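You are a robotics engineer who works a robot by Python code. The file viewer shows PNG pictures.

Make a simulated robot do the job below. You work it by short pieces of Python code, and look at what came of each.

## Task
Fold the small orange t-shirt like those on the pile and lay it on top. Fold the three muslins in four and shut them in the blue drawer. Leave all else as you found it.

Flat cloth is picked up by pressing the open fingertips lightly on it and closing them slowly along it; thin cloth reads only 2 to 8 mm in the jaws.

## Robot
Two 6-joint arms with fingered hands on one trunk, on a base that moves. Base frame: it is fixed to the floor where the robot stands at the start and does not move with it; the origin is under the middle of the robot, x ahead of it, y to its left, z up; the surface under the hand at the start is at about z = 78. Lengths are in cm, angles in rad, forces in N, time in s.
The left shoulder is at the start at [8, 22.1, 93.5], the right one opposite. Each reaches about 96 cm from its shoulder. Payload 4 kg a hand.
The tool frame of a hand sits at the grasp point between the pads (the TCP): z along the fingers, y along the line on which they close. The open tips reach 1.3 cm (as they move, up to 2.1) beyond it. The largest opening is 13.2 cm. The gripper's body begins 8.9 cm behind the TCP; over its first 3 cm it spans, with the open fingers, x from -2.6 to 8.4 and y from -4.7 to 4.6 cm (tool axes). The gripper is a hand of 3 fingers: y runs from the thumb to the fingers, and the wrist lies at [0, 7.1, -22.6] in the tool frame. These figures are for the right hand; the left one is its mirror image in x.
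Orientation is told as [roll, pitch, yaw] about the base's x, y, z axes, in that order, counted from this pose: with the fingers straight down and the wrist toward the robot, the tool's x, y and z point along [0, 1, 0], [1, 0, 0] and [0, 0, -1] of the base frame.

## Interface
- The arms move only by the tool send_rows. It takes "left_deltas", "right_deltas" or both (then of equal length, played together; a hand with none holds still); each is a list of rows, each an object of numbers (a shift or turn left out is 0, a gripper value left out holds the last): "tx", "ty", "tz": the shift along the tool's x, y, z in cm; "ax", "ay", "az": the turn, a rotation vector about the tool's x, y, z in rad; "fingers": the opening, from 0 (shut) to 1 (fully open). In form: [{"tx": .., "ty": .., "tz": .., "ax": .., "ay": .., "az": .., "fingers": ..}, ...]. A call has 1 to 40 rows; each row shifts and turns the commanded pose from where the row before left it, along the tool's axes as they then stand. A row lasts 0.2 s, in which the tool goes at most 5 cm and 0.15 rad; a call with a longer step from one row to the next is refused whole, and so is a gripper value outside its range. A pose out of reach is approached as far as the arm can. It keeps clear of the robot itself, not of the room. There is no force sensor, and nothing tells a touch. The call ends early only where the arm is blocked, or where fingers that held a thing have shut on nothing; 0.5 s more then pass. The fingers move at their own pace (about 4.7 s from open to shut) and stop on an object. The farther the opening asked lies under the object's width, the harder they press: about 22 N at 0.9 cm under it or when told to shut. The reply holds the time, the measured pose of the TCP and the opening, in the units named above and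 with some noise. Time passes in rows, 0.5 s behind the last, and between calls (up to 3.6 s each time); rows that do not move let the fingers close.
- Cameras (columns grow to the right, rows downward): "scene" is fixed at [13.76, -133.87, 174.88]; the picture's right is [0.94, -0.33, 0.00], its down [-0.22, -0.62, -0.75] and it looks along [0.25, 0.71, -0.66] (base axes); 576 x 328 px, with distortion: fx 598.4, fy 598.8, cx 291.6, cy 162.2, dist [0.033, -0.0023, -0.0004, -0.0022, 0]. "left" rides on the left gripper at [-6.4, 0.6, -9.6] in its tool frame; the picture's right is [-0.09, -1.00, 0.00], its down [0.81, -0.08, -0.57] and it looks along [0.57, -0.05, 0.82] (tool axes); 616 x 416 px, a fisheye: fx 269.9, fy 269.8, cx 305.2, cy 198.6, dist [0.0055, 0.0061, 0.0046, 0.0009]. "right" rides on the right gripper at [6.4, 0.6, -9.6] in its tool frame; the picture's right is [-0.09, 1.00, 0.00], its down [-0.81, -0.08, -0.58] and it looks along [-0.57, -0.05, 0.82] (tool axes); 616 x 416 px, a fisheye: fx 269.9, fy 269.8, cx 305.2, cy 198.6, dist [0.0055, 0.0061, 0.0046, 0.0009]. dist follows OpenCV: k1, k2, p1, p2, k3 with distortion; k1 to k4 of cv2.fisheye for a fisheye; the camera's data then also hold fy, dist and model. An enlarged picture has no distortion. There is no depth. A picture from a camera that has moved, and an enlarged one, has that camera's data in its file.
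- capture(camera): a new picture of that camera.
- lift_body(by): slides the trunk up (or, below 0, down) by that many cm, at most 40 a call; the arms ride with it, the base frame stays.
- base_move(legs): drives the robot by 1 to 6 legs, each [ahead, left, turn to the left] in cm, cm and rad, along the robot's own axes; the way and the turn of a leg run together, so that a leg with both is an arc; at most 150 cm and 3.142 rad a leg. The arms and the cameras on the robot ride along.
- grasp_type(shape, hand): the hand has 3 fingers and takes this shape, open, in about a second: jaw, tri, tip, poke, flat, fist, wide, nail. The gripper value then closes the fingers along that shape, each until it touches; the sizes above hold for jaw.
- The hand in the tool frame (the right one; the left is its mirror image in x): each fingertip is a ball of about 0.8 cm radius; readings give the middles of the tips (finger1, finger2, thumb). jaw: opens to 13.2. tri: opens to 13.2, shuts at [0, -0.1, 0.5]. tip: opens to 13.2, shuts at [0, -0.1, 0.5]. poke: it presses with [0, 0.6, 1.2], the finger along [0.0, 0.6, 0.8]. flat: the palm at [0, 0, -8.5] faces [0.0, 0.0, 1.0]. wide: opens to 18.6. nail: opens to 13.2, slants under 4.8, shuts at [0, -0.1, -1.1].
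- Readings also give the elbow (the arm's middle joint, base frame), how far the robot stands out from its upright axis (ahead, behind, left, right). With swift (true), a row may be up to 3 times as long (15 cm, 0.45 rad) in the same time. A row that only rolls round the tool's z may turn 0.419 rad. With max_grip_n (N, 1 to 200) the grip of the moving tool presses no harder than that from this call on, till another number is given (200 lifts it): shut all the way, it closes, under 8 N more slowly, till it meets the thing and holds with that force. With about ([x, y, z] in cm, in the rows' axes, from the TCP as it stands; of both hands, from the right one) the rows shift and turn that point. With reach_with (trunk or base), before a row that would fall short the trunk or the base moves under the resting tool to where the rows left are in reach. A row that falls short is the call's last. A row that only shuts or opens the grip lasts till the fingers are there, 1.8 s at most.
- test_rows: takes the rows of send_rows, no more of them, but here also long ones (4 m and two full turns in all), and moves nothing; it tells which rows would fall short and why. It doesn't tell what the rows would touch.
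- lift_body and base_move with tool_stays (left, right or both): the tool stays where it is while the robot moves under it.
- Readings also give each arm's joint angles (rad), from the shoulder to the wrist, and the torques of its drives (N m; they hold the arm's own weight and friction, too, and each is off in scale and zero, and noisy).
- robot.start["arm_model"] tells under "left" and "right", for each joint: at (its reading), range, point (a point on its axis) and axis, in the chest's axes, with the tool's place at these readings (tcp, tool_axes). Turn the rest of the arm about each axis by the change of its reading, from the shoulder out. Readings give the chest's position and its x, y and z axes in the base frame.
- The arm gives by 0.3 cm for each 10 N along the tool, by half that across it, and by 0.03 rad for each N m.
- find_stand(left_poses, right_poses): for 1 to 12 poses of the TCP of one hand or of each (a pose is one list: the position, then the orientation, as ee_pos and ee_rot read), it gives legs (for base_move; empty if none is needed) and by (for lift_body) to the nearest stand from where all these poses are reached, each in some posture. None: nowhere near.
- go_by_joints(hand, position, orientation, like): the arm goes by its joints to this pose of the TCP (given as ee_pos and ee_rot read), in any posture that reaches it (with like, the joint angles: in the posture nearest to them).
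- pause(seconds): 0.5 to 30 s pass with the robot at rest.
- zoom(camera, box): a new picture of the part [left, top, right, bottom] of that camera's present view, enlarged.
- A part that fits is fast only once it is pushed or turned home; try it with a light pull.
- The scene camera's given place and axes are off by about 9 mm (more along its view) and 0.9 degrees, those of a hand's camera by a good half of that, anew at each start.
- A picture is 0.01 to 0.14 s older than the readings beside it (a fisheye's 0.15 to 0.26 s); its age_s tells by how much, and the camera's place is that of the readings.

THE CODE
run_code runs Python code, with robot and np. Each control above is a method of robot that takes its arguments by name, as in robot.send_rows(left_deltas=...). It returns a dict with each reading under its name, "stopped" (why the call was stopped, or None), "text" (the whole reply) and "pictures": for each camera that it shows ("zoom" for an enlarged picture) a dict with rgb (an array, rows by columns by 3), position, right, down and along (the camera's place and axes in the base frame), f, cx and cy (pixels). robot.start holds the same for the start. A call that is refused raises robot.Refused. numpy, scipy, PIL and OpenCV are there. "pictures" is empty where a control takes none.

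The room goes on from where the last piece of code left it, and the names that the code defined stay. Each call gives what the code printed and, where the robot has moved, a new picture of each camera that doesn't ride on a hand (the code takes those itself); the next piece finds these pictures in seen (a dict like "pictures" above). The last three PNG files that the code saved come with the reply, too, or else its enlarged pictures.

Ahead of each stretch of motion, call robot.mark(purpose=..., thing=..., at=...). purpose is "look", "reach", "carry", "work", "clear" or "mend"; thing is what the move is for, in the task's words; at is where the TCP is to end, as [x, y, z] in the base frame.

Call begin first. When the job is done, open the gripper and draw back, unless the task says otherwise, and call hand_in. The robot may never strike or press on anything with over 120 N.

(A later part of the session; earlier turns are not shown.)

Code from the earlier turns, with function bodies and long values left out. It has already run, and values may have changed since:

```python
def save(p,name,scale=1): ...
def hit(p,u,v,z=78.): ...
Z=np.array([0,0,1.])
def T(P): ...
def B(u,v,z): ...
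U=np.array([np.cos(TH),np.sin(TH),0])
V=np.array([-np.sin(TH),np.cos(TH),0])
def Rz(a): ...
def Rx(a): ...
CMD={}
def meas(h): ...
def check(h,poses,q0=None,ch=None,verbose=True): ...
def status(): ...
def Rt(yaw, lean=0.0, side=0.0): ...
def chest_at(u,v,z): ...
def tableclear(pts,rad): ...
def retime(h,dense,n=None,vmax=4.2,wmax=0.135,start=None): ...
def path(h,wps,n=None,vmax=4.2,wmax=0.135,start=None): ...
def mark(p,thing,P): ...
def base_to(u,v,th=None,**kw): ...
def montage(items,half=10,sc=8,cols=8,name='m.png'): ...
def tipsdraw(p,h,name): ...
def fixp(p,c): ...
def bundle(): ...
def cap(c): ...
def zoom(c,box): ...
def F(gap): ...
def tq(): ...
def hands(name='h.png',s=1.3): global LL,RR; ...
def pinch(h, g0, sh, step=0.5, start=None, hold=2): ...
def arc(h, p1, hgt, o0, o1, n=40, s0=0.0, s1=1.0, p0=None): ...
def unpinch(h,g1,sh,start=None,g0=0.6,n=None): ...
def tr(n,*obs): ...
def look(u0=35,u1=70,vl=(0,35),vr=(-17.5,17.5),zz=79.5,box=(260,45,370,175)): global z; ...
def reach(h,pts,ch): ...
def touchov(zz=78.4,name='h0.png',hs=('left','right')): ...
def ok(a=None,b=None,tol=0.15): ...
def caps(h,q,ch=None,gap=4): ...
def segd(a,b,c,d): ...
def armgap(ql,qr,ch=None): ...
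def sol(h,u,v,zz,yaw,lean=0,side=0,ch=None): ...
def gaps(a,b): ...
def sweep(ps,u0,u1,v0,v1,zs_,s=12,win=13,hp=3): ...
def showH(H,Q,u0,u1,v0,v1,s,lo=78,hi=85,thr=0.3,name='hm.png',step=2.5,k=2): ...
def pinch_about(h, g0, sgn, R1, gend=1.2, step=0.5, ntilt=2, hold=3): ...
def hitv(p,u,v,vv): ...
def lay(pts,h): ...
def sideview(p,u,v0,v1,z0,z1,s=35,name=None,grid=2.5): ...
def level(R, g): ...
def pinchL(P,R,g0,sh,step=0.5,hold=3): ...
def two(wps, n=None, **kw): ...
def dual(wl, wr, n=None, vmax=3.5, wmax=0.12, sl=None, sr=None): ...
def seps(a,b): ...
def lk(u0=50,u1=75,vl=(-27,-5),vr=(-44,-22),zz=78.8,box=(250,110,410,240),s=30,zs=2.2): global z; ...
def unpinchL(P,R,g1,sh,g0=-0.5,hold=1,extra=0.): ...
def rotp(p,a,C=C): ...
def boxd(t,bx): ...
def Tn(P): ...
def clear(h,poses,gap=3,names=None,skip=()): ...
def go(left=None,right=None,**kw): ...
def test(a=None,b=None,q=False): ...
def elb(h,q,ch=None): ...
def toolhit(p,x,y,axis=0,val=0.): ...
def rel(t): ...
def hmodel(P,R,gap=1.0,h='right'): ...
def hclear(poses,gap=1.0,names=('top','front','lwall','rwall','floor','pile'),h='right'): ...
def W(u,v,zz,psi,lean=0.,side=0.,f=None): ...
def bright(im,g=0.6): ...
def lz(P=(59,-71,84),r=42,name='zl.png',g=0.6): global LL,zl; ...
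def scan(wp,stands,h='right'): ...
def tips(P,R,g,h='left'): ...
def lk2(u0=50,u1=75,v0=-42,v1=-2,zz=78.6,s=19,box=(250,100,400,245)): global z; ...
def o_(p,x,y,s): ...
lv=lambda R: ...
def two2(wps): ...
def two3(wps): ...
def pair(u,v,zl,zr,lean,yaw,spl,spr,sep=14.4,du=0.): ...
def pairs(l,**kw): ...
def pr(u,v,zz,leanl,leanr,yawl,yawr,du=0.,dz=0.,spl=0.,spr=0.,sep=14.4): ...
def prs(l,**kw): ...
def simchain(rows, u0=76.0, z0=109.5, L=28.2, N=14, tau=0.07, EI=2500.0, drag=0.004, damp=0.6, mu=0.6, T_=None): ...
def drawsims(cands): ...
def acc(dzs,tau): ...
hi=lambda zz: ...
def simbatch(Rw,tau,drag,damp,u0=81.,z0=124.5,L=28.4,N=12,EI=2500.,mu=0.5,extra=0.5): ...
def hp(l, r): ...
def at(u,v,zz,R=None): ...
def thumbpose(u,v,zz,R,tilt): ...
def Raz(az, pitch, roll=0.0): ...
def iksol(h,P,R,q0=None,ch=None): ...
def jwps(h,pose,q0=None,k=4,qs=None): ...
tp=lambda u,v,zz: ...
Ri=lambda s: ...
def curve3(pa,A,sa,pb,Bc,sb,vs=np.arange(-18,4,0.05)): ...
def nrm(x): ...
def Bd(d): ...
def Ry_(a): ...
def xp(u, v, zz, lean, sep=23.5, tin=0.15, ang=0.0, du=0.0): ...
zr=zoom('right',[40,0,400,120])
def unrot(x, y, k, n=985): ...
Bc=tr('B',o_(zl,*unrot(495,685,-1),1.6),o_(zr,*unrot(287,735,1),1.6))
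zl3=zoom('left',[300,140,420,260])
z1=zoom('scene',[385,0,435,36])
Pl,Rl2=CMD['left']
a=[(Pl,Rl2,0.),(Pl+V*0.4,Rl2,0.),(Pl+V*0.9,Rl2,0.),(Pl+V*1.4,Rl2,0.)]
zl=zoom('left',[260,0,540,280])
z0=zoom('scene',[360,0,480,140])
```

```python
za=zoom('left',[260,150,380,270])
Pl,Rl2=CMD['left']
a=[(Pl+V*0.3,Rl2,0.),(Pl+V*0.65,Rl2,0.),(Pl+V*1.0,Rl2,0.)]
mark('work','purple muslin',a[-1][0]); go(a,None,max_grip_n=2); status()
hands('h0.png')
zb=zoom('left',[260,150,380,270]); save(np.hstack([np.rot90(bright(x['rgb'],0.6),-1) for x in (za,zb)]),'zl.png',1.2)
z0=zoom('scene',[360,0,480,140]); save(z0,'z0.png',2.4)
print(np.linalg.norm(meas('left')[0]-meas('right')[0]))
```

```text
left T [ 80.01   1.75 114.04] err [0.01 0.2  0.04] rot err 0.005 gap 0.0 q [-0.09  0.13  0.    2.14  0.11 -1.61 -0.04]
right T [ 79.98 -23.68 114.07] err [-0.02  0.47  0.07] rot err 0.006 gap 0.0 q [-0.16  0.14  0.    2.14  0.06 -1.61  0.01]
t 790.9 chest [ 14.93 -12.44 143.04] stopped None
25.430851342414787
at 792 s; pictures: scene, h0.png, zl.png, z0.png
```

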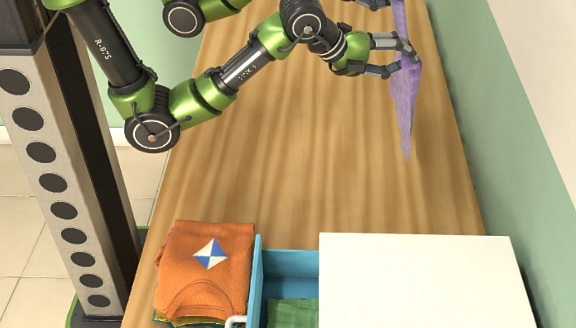

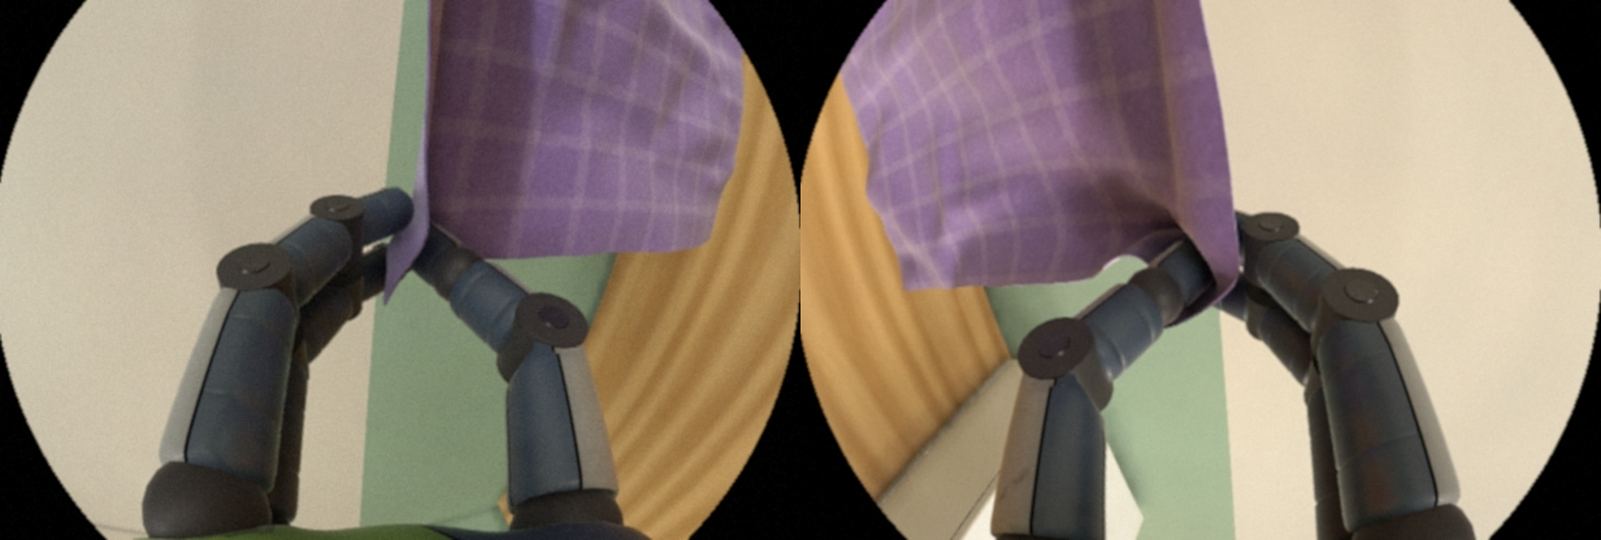

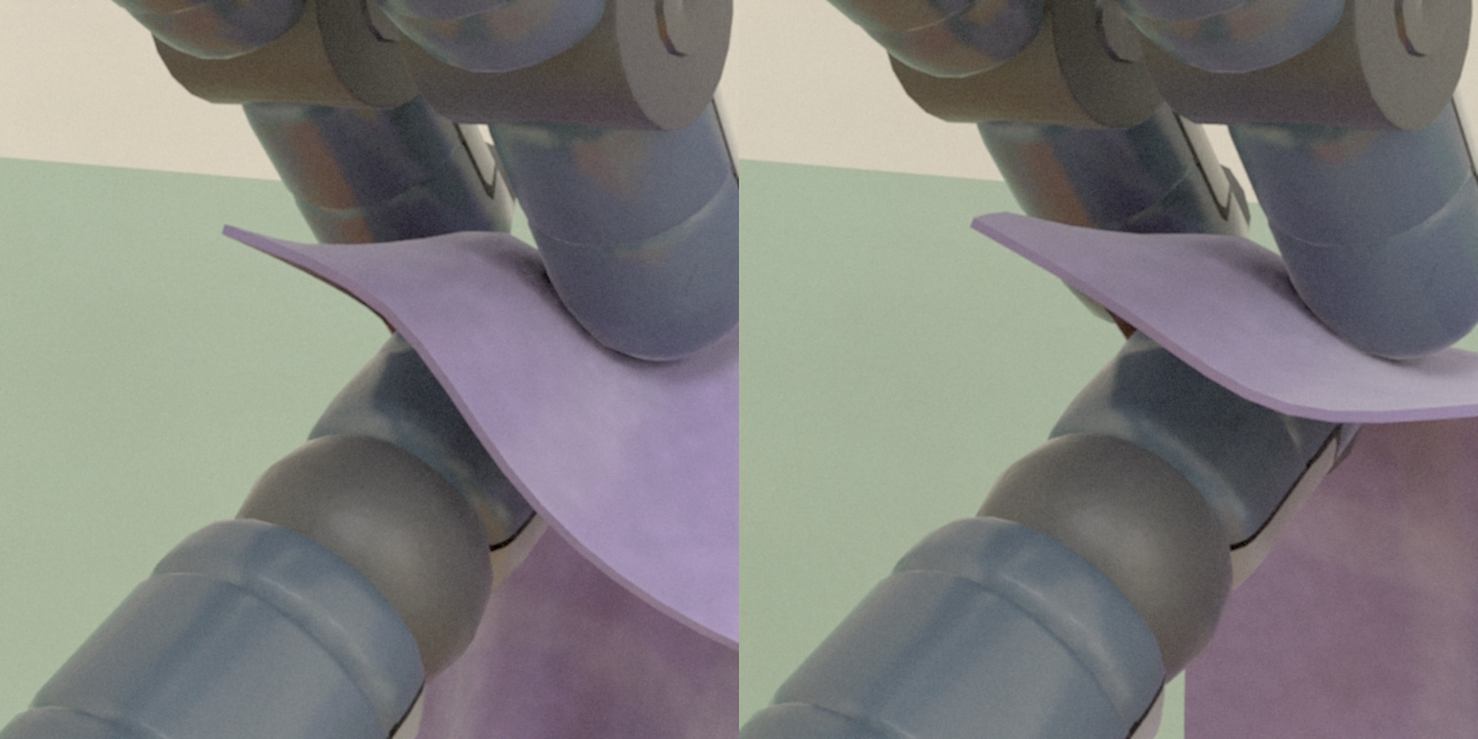

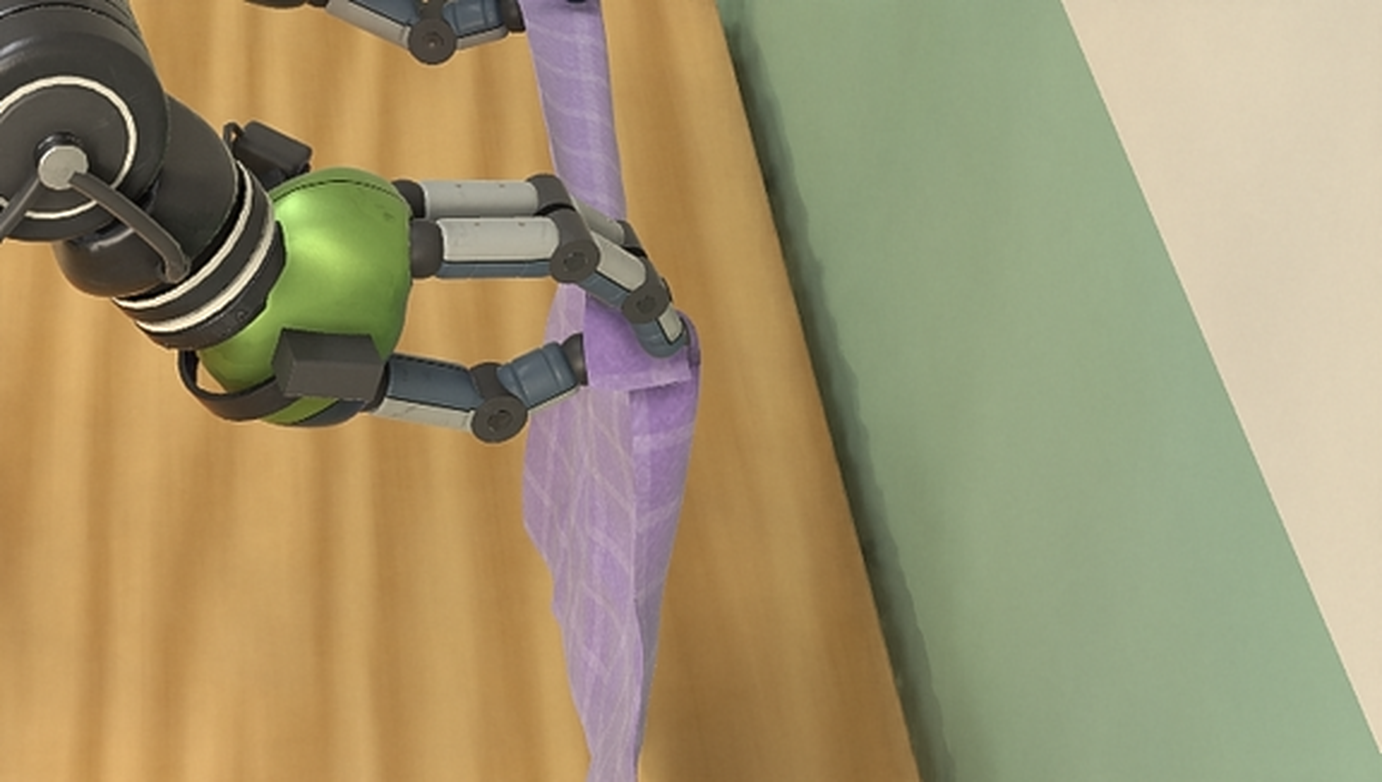

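```python
z1=zoom('scene',[370,60,450,170]); save(z1,'z1.png',2.4)
zl=zoom('left',[420,0,610,230]); save(np.rot90(bright(zl['rgb'],0.7),-1),'zl.png',1.4)
zr=zoom('right',[6,20,196,250]); save(np.rot90(bright(zr['rgb'],0.7),1),'zr.png',1.4)
```

```text
at 797 s; pictures: z1.png, zl.png, zr.png
```

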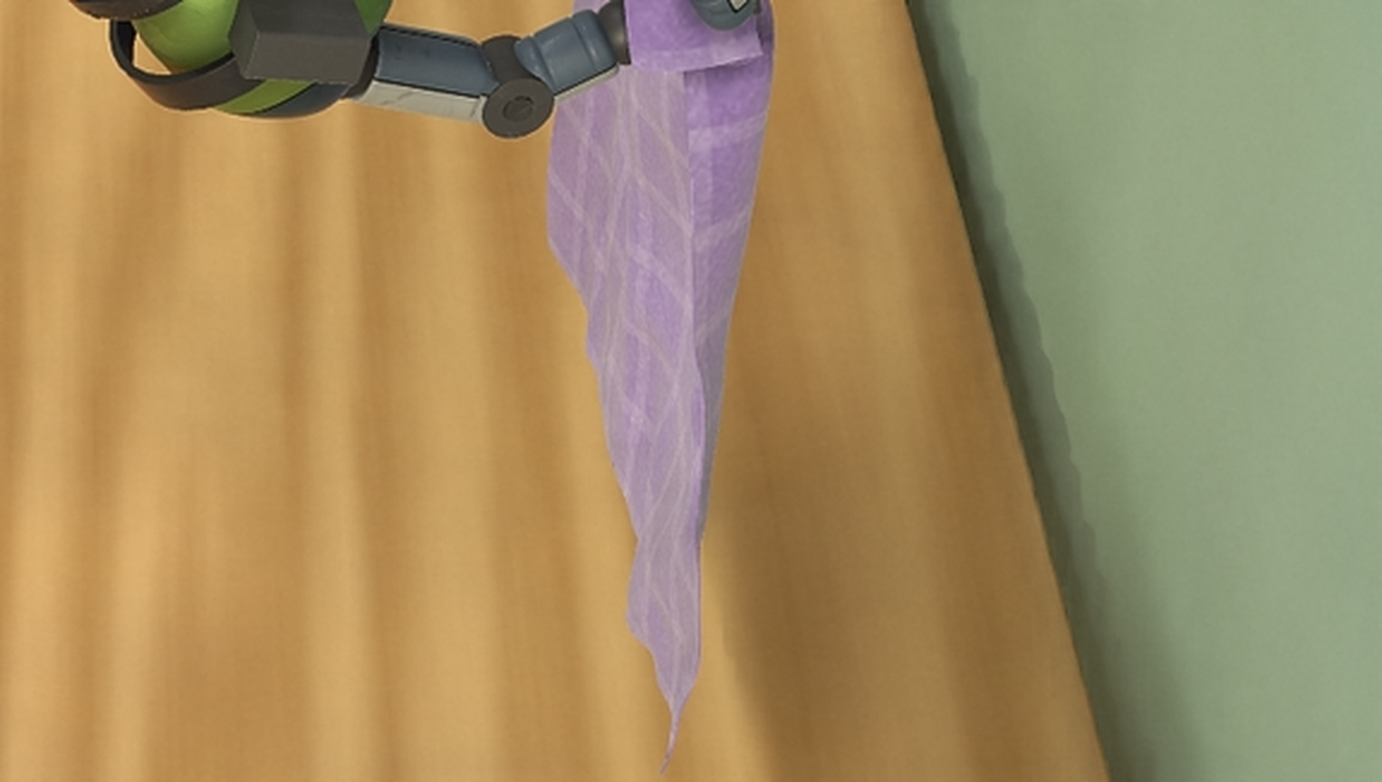

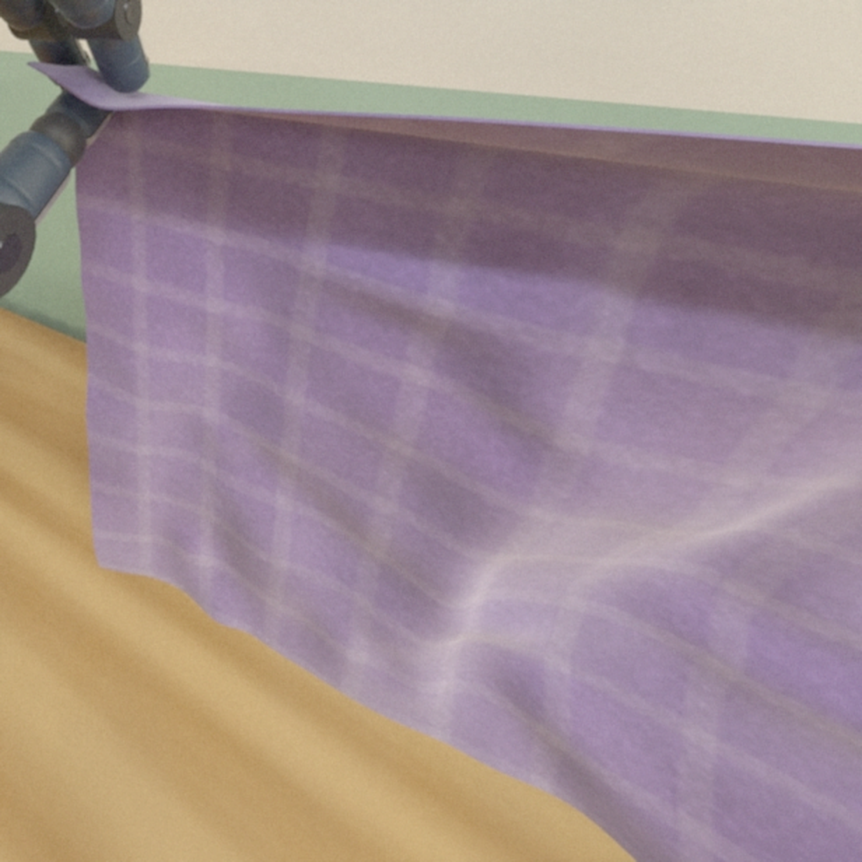

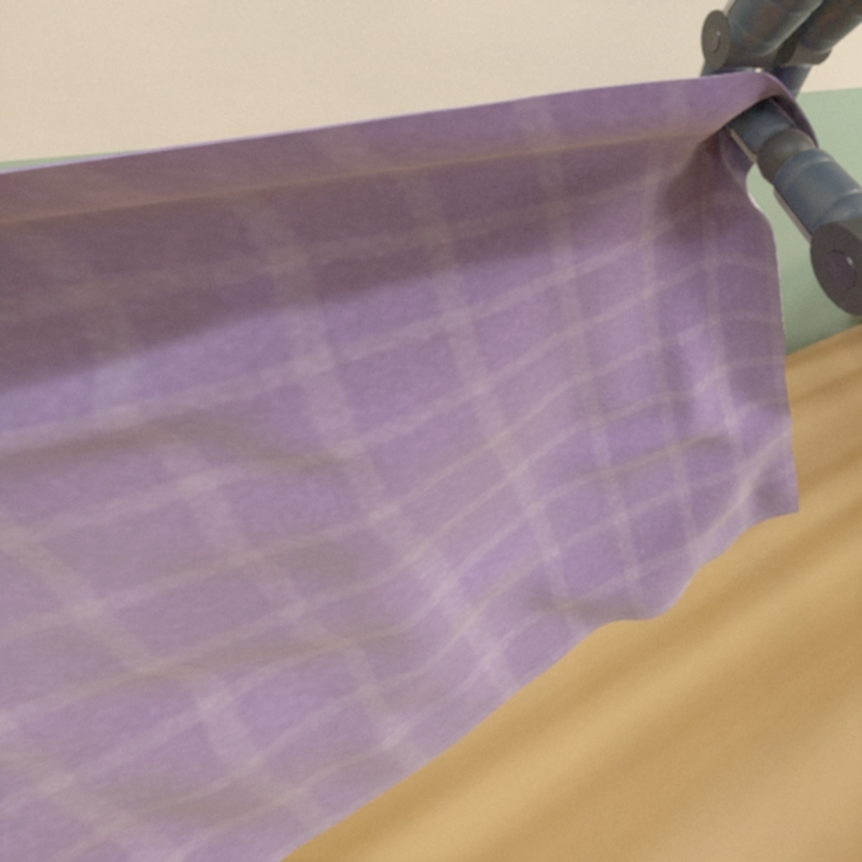

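```python
C3=tr('C3',o_(zl,*unrot(100,567,-1,862),1.4),o_(z1,550,245,2.4))
C2=tr('C2',o_(zr,*unrot(798,512,1,862),1.4),o_(z1,663,773,2.4))
print(np.linalg.norm(C3-C2))
```

```text
C3 [81.07  1.72 87.36] [0.02 0.02]
C2 [ 81.61 -27.28  88.95] [0.01 0.01]
29.048574835953655
at 797 s; pictures: none, as the robot has not moved
```

```python
def xq(u,zz,lean,v=-11.1,sep=25.65,tin=0.2,dz=1.3,du=0.):
    l,r=xp(u,v,zz,lean,sep,tin)
    return (l[0]+Z*dz/2+U*du/2,l[1],0.),(r[0]-Z*dz/2-U*du/2,r[1],0.)
rows=[(78.5,113.6,1.3),(75.5,113,1.33),(71.5,112,1.37),(67,111,1.4),(62.5,110,1.42),(58.5,108.8,1.42),(57.5,107.2,1.4),(61,105.2,1.36),(65.5,103.3,1.3),(70,101.3,1.24),(74,99,1.18),(77.3,96.5,1.12),(79.7,94.2,1.07),(81,92.6,1.03),(81.4,92,1.02)]
x=[xq(*r,dz=min(1.3,0.3*(i+1))) for i,r in enumerate(rows)]; a=[k[0] for k in x]; b=[k[1] for k in x]
print(ok(a,b),test(a,b),gaps(a,b),[min(round(elb(h,q),1) for q in check(h,x_,verbose=False)[0]) for h,x_ in (('left',a),('right',b))],clear('right',b))
for tau,drag,damp in [(0.1,0.0,0.5),(0.1,0.03,1),(0.1,0.07,1),(0.08,0.01,2)]:
    r=simbatch(np.array([[(-u_,z_) for u_,z_,_ in rows]]),tau,drag,damp,u0=-80,z0=114,L=26.)
    print(np.round([r[0][0],r[1][0],r[2][0]],1),np.round(r[4][0][::2].T,1).tolist())
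# reach at the end of the fold
for u_ in (62,66,70):
    l,r=xq(u_,80.2,0.8,dz=0); print(u_,check('right',[b[-1],r])[1])
```

```text
left maxerr 0.01 margins [1.62 0.5  0.03 2.73 0.39 2.93] dq 0.16 elbow zmin 105.4 qend [-0.08  0.13  0.    1.64  0.13 -1.39 -0.07]
right maxerr 0.01 margins [1.45 0.52 0.07 2.72 0.41 2.76] dq 0.16 elbow zmin 105.4 qend [-0.14  0.13  0.    1.6   0.11 -1.35 -0.01]
True True (12.5, 4, 4) [13.4, 14.4] {'pile': (14.7, 12, 0), 'case': (18.0, 14, 3), 'front': (19.0, 14, 1), 'table': (9.6, 14, 7), 'lwall': (21.1, 14, 3), 'rwall': (56.0, 14, 1), 'top': (18.0, 14, 3), 'floor': (23.8, 14, 3)}
[  5.  -38.8 -61.7] [[-81.3, -80.7, -79.6, -77.6, -73.8, -69.4, -65.1], [92.1, 87.8, 83.6, 79.7, 78.2, 78.2, 78.2]]
[  6.4 -32.8 -61.2] [[-81.3, -80.3, -78.9, -76.7, -72.9, -68.5, -64.2], [92.1, 87.8, 83.7, 80.1, 78.2, 78.2, 78.2]]
[  7.3 -29.9 -60.8] [[-81.3, -80.3, -79.0, -76.7, -72.9, -68.5, -64.2], [92.1, 87.8, 83.7, 80.1, 78.2, 78.2, 78.2]]
[  8.5 -33.5 -60.4] [[-81.4, -80.4, -78.9, -76.7, -72.9, -68.5, -64.2], [92.0, 87.8, 83.7, 80.0, 78.2, 78.2, 78.2]]
right maxerr 0.00 margins [1.65 0.89 0.79 2.73 0.66 2.94] dq 0.39 elbow zmin 105.9 qend [-0.22 -0.26  0.    1.77  0.13 -1.34  0.07]
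62 0.0028709352606802827
right maxerr 0.00 margins [1.68 0.99 0.88 2.73 0.66 2.96] dq 0.29 elbow zmin 105.4 qend [-0.19 -0.16  0.    1.68  0.13 -1.35  0.04]
66 0.0023207065487795657
right maxerr 0.00 margins [1.7  1.1  0.97 2.73 0.65 2.98] dq 0.18 elbow zmin 105.4 qend [-0.17 -0.05  0.    1.58  0.14 -1.35  0.02]
70 0.0023207065487795657
at 801 s; pictures: scene
```

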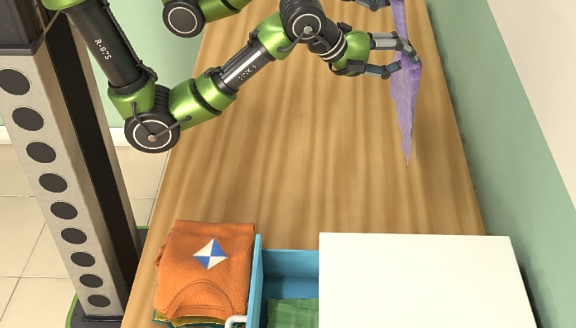

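```python
rows=[(78.7,113.6,1.3),(76,113,1.33),(72.5,112,1.37),(68.3,111,1.4),(64.2,110,1.42),(60.5,108.8,1.42),(59.5,107.2,1.4),(63,105.2,1.36),(67.4,103.3,1.3),(71.8,101.3,1.24),(75.8,99,1.18),(79,96.5,1.12),(81.3,94.2,1.07),(82.5,92.6,1.03),(82.9,92,1.02)]
x=[xq(*r,v=-11.3,sep=25.6,dz=min(1.3,0.3*(i+1))) for i,r in enumerate(rows)]; a=[k[0] for k in x]; b=[k[1] for k in x]
a=[(CMD['left'][0],CMD['left'][1],0.)]+a; b=[(CMD['right'][0],CMD['right'][1],0.)]+b
assert ok(a,b) and test(a,b)
mark('work','purple muslin',b[-1][0]); go(a,b,max_grip_n=200); status()
hands('h0.png'); z0=zoom('scene',[310,110,440,230]); save(z0,'z0.png',2.4)
```

```text
left maxerr 0.01 margins [1.64 0.57 0.06 2.73 0.39 2.93] dq 0.15 elbow zmin 105.4 qend [-0.08  0.17  0.    1.59  0.13 -1.38 -0.07]
right maxerr 0.01 margins [1.51 0.58 0.1  2.75 0.4  2.82] dq 0.15 elbow zmin 105.4 qend [-0.13  0.17  0.    1.55  0.12 -1.34 -0.02]
left T [82.88  1.69 92.61] err [-0.02  0.19 -0.04] rot err 0.004 gap 0.0 q [-0.08  0.16  0.    1.6   0.14 -1.39 -0.08]
right T [ 82.92 -23.73  91.43] err [0.02 0.37 0.08] rot err 0.006 gap 0.0 q [-0.14  0.17  0.    1.56  0.11 -1.34 -0.01]
t 808.7 chest [ 14.96 -12.45 143.04] stopped None
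at 809 s; pictures: scene, h0.png, z0.png
```

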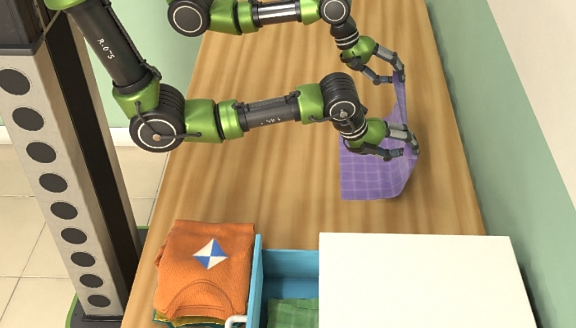

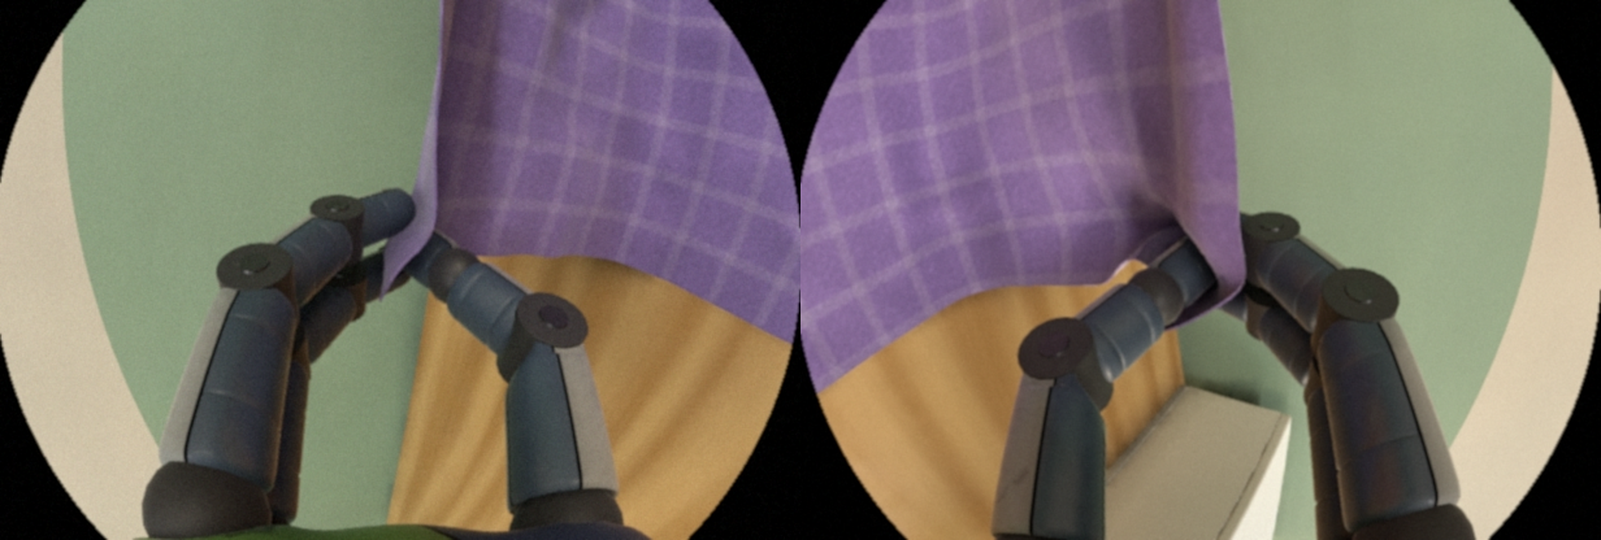

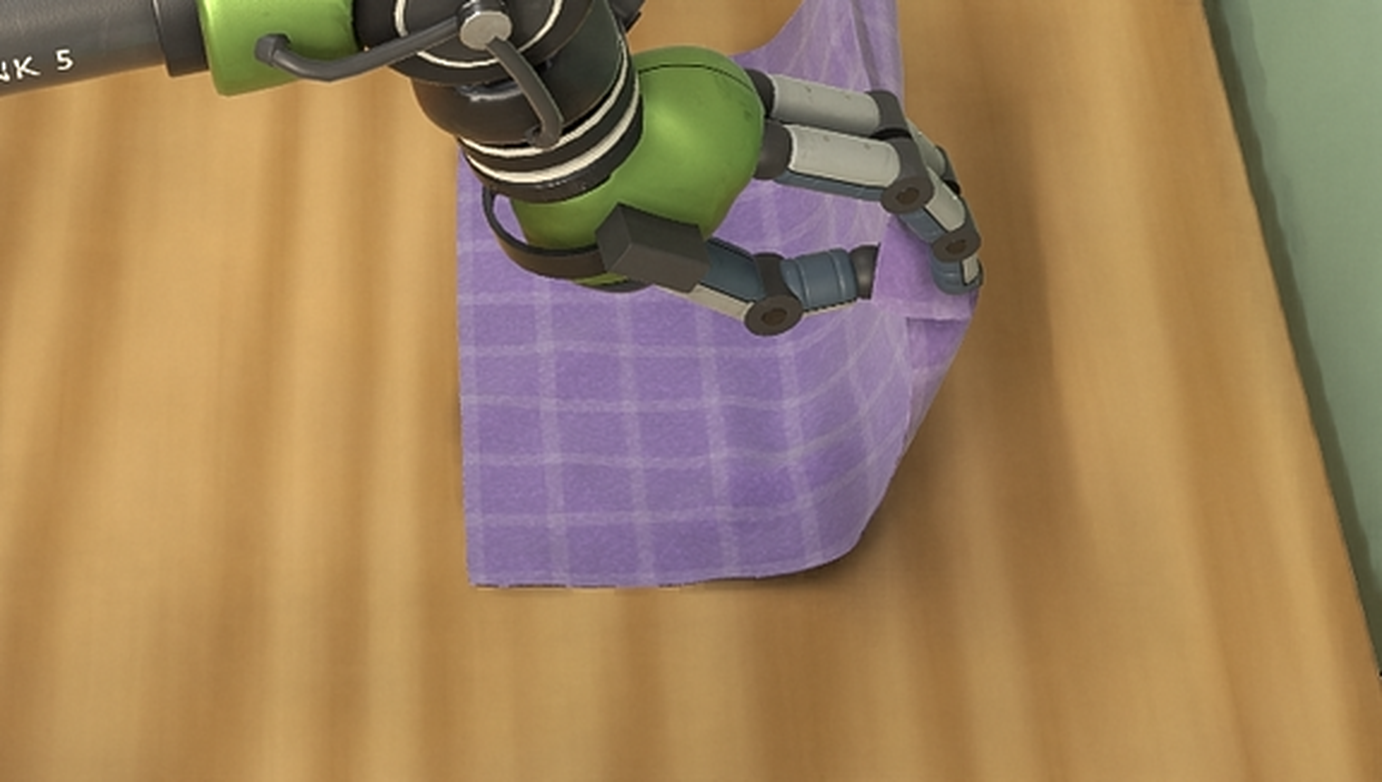

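```python
for x_,y_ in [(470,583),(463,400),(457,300),(459,160),(650,585),(780,574)]: print(T(hit(z0,(x_+.5)/2.4-.5,(y_+.5)/2.4-.5,78.3)))
z1=zoom('scene',[375,55,435,175]); save(z1,'z1.png',2.4)
zl=zoom('left',[250,130,390,270]); zr=zoom('right',[230,140,370,280]); save(np.hstack([bright(zl['rgb'],.6),bright(zr['rgb'],.6)]),'zl.png',1.2)
```

```text
[ 68.3  -26.25  78.3 ]
[ 68.34 -16.95  78.3 ]
[ 68.27 -11.46  78.3 ]
[68.59 -3.22 78.3 ]
[ 74.53 -26.25  78.3 ]
[ 79.07 -25.64  78.3 ]
at 809 s; pictures: z1.png, zl.png
```

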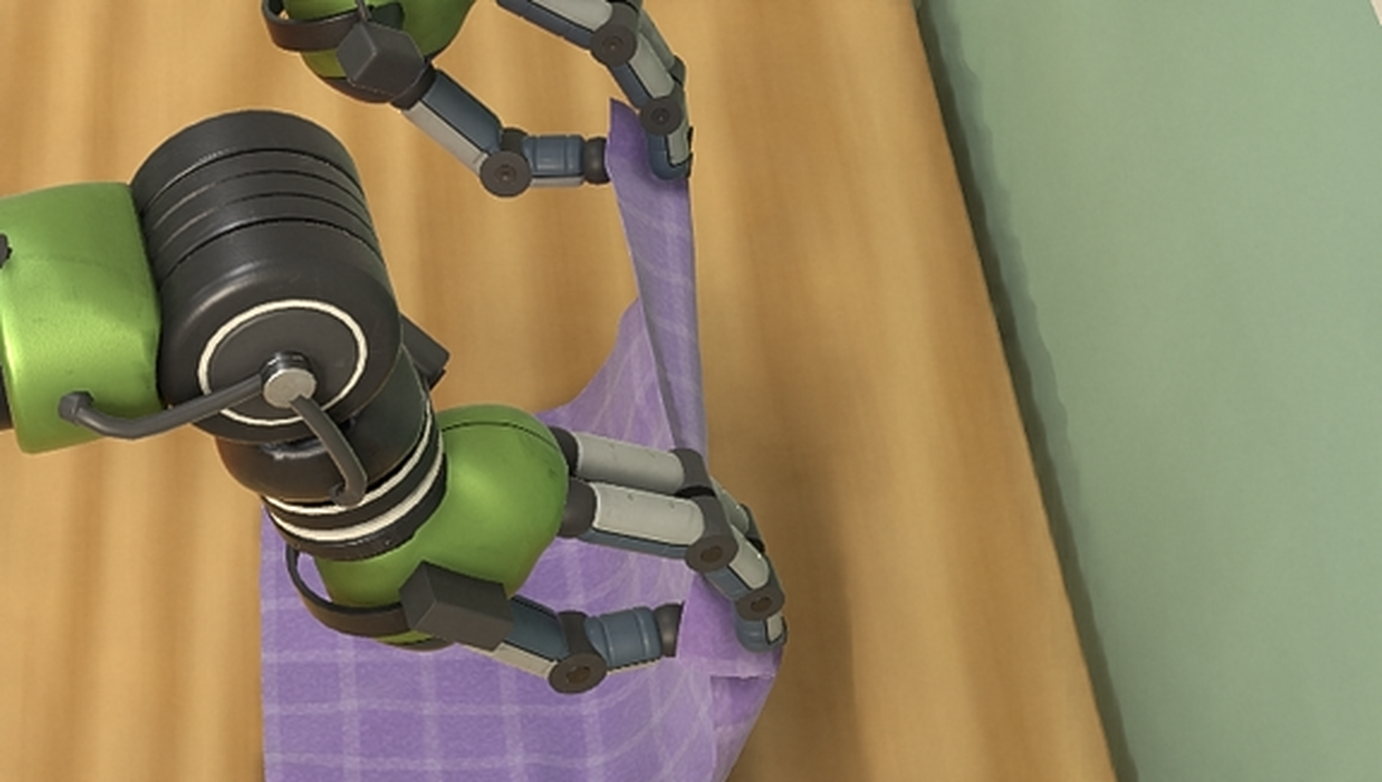

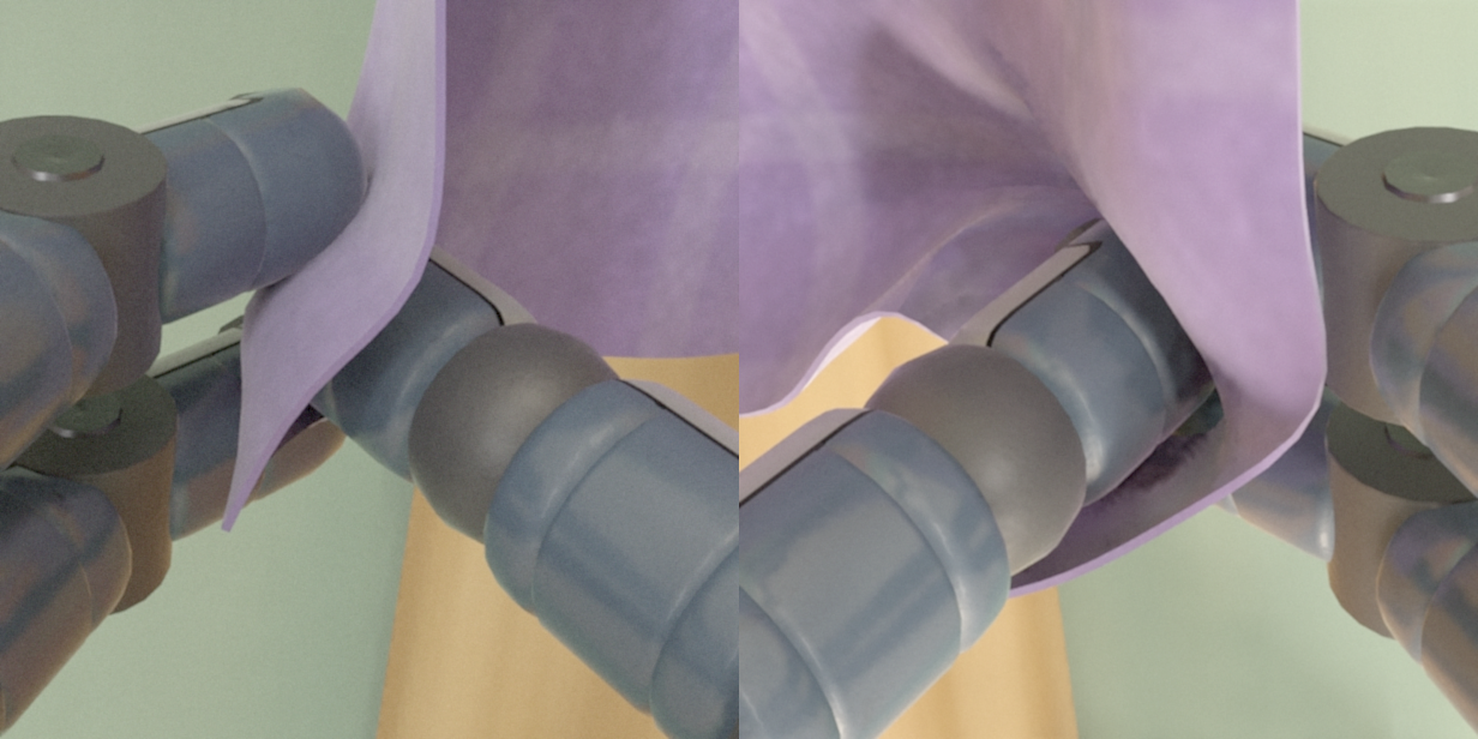

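```python
w=[xq(80,90.7,0.97,v=-11.3,sep=25.5,dz=1.0),xq(76.4,88.4,0.9,v=-11.3,sep=25.5,dz=0.7),xq(73.3,85.3,0.83,v=-11.3,sep=25.5,dz=0.3,du=-0.1),xq(71.4,82.4,0.78,v=-11.3,sep=25.5,dz=0,du=-0.2),xq(70.9,80.35,0.75,v=-11.3,sep=25.5,dz=0,du=-0.2)]
a,b=prs(w,vmax=2.6); assert ok(a,b) and test(a,b); print(len(a),gaps(a,b),clear('right',b)['table'])
mark('work','purple muslin',b[-1][0]); go(a,b); status()
hands('h0.png'); z0=zoom('scene',[310,115,430,215]); save(z0,'z0.png',2.4)
```

```text
left maxerr 0.01 margins [1.77 1.13 0.89 2.71 0.53 2.94] dq 0.05 elbow zmin 105.5 qend [-0.1  -0.02  0.    1.56  0.15 -1.43 -0.04]
right maxerr 0.01 margins [1.71 1.14 0.91 2.72 0.55 2.98] dq 0.05 elbow zmin 105.5 qend [-0.16 -0.    0.    1.55  0.15 -1.42  0.02]
9 (12.4, 4, 4) (-0.5, 8, 8)
left T [70.79  1.69 80.32] err [-0.01  0.24 -0.03] rot err 0.007 gap 0.0 q [-0.09 -0.02  0.    1.57  0.16 -1.43 -0.05]
right T [ 71.13 -23.72  80.4 ] err [0.13 0.33 0.05] rot err 0.006 gap 0.0 q [-0.17 -0.    0.    1.55  0.14 -1.42  0.03]
t 811.0 chest [ 14.89 -12.44 143.04] stopped None
at 811 s; pictures: scene, h0.png, z0.png
```

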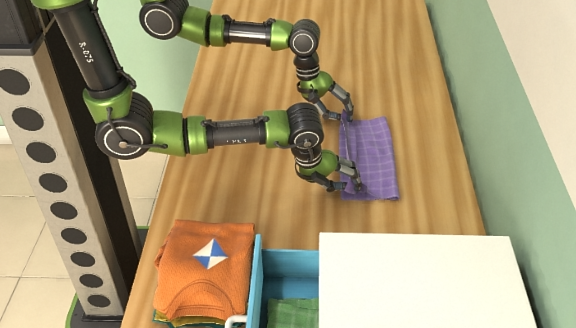

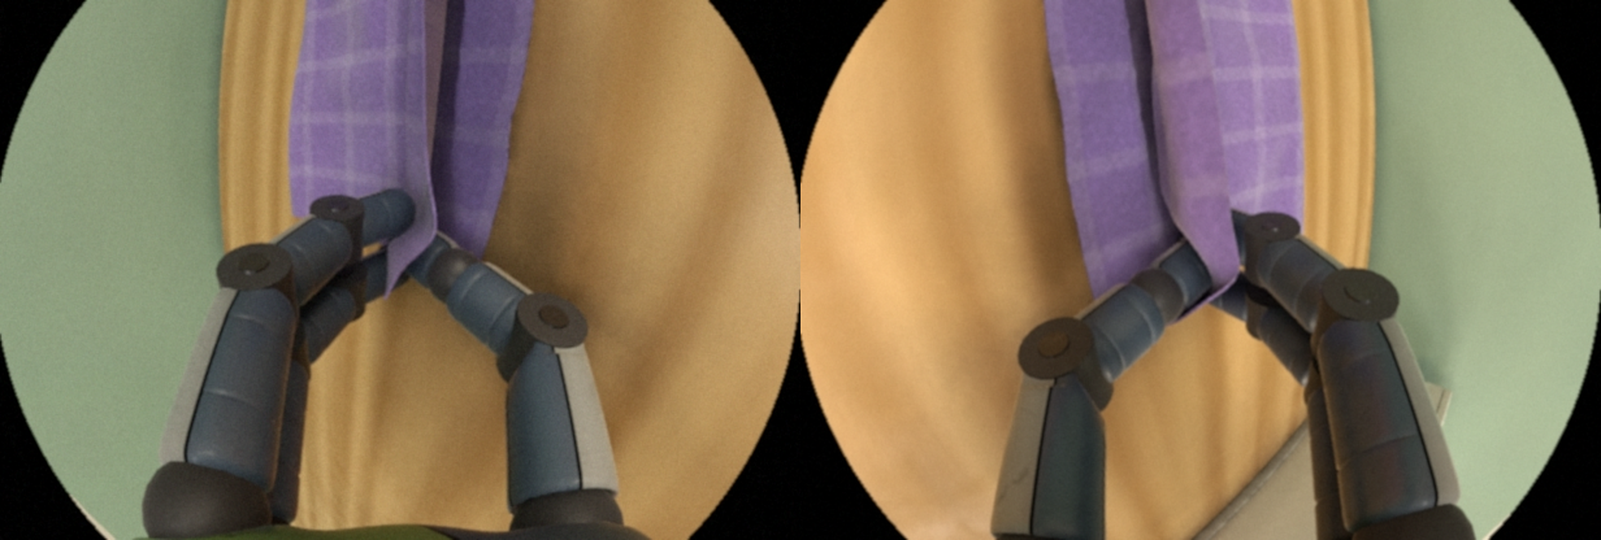

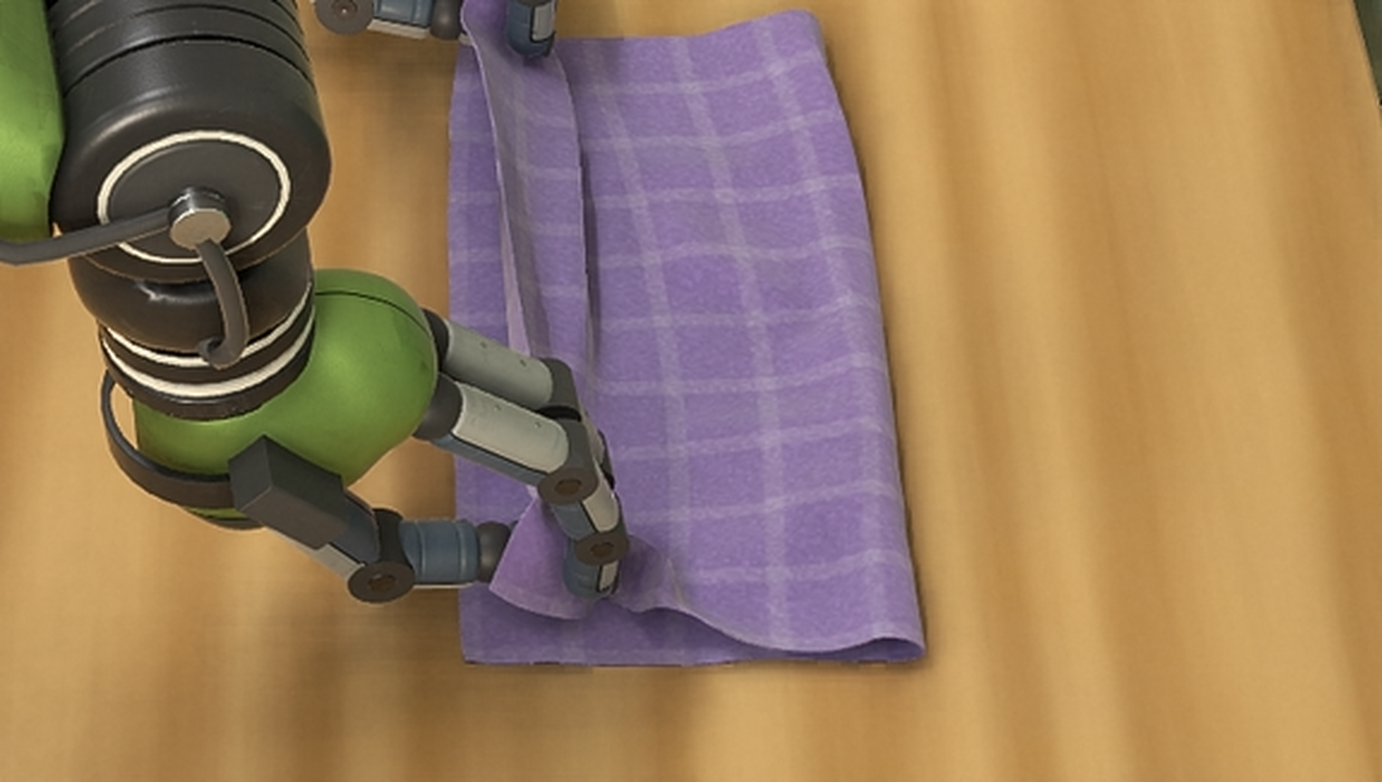

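```python
out={}
for h,sg in (('left',1),('right',-1)):
    P,R=CMD[h]; R0_=R@Rx(0.11/2.0)
    x=unpinchL(P,R0_,2.2,-1,g0=-0.2,hold=1)
    P1,R1=x[-1][:2]
    x+=path(h,[(P1-U*2.0+V*sg*0.8,R1,F(2.2)),(P1-U*4.2+V*sg*1.8+Z*0.2,R1,F(2.2))],n=6,start=(P1,R1))
    out[h]=x
a,b=out['left'],out['right']; assert ok(a,b) and test(a,b); print(len(a),[T(k[0]) for k in b])
mark('clear','purple muslin',b[-1][0]); go(a,b); status()
hands('h0.png'); z0=zoom('scene',[310,105,430,215]); save(z0,'z0.png',2.4)
```

```text
left maxerr 0.02 margins [1.77 1.05 0.88 2.71 0.5  2.92] dq 0.03 elbow zmin 105.4 qend [-0.06 -0.1   0.    1.68  0.15 -1.51 -0.08]
right maxerr 0.01 margins [1.71 1.06 0.89 2.71 0.51 2.99] dq 0.03 elbow zmin 105.4 qend [-0.12 -0.09  0.    1.67  0.15 -1.5  -0.02]
12 [array([ 71.18, -24.05,  80.51]), array([ 71.35, -24.05,  80.68]), array([ 71.53, -24.05,  80.84]), array([ 71.7 , -24.05,  81.  ]), array([ 71.88, -24.05,  81.17]), array([ 71.88, -24.05,  81.17]), array([ 71.56, -24.17,  81.17]), array([ 70.69, -24.52,  81.17]), array([ 69.75, -24.9 ,  81.17]), array([ 68.82, -25.31,  81.22]), array([ 67.98, -25.7 ,  81.33]), array([ 67.68, -25.85,  81.37])]
left T [67.43  3.48 81.33] err [-0.05  0.23 -0.04] rot err 0.007 gap 2.26 q [-0.05 -0.1   0.    1.69  0.16 -1.5  -0.09]
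right T [ 67.74 -25.61  81.41] err [0.06 0.24 0.04] rot err 0.005 gap 2.19 q [-0.13 -0.09  0.    1.68  0.14 -1.49 -0.01]
t 813.7 chest [ 14.8  -12.46 143.04] stopped None
at 814 s; pictures: scene, h0.png, z0.png
```

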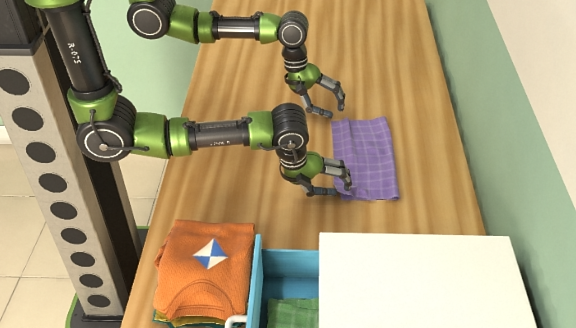

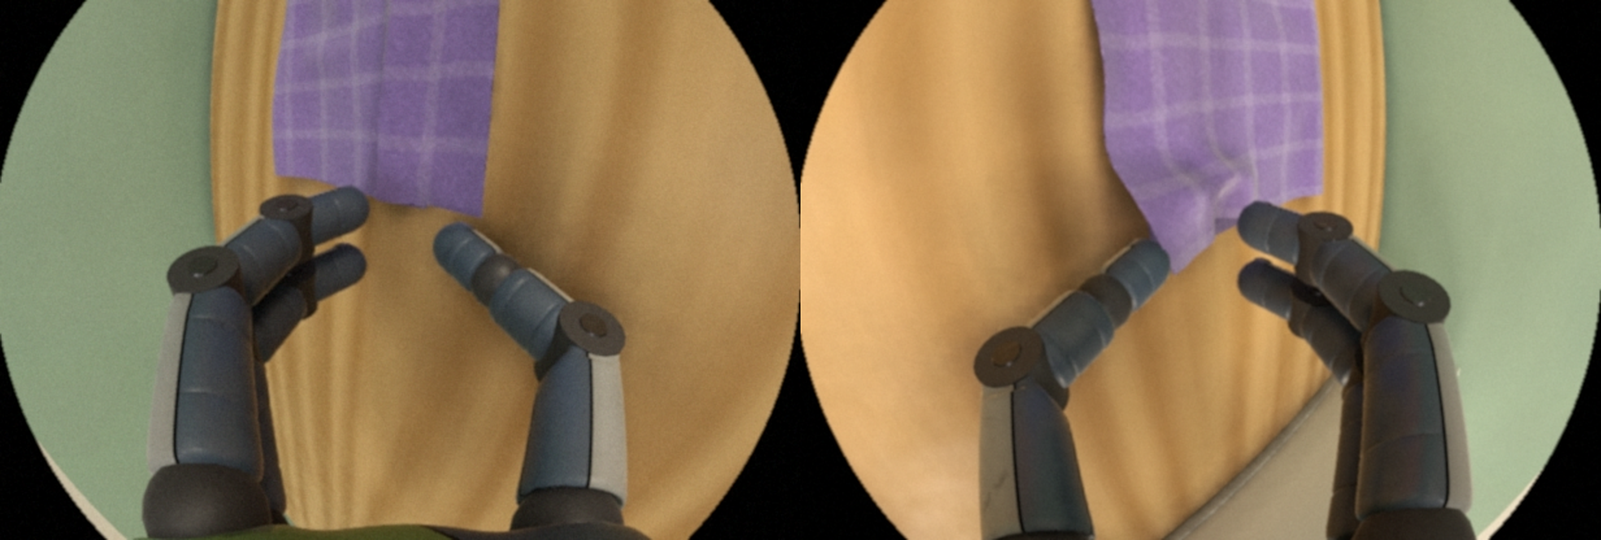

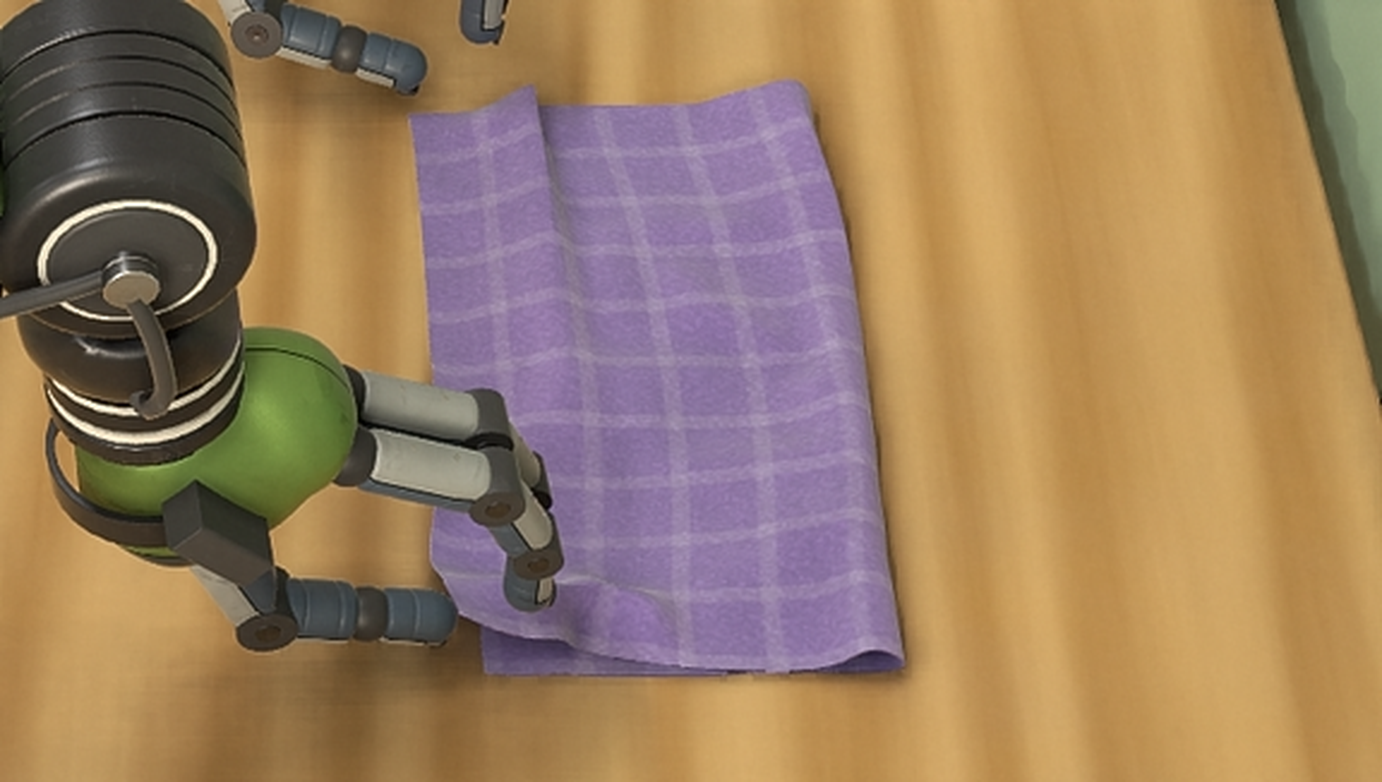

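```python
Pl,Rl2=CMD['left']; Pr,Rr2=CMD['right']
a,b=dual([(Pl-U*1.2+Z*0.3,Rl2,F(2.2)),(Pl-U*2.5+Z*7,Rz(0)@Rt(0.15,0.55),F(2.2))],[(Pr-U*1.6+Z*0.1,Rr2,F(2.2)),(Pr-U*2.5+Z*7,Rt(-0.15,0.55),F(2.2))],vmax=2.5)
assert ok(a,b) and test(a,b)
mark('clear','purple muslin',b[-1][0]); go(a,b); status()
lk2(62,87,-31,7,78.6,20,(310,105,430,215))
```

```text
left maxerr 0.01 margins [1.72 1.03 0.7  2.71 0.03 2.69] dq 0.13 elbow zmin 105.4 qend [-0.15 -0.02  0.    1.87  0.13 -1.97  0.31]
right maxerr 0.01 margins [1.66 1.03 0.71 2.71 0.04 2.63] dq 0.14 elbow zmin 105.4 qend [-0.2  -0.01  0.    1.85  0.13 -1.96  0.37]
left T [64.97  3.54 88.39] err [-0.01  0.29  0.02] rot err 0.006 gap 2.26 q [-0.14 -0.03  0.    1.88  0.13 -1.98  0.3 ]
right T [ 65.21 -25.53  88.41] err [0.03 0.32 0.04] rot err 0.003 gap 2.19 q [-0.22 -0.01  0.    1.86  0.13 -1.97  0.38]
t 815.5 chest [ 14.87 -12.44 143.04] stopped None
at 816 s; pictures: scene, h0.png, z0.png, o1.png
```

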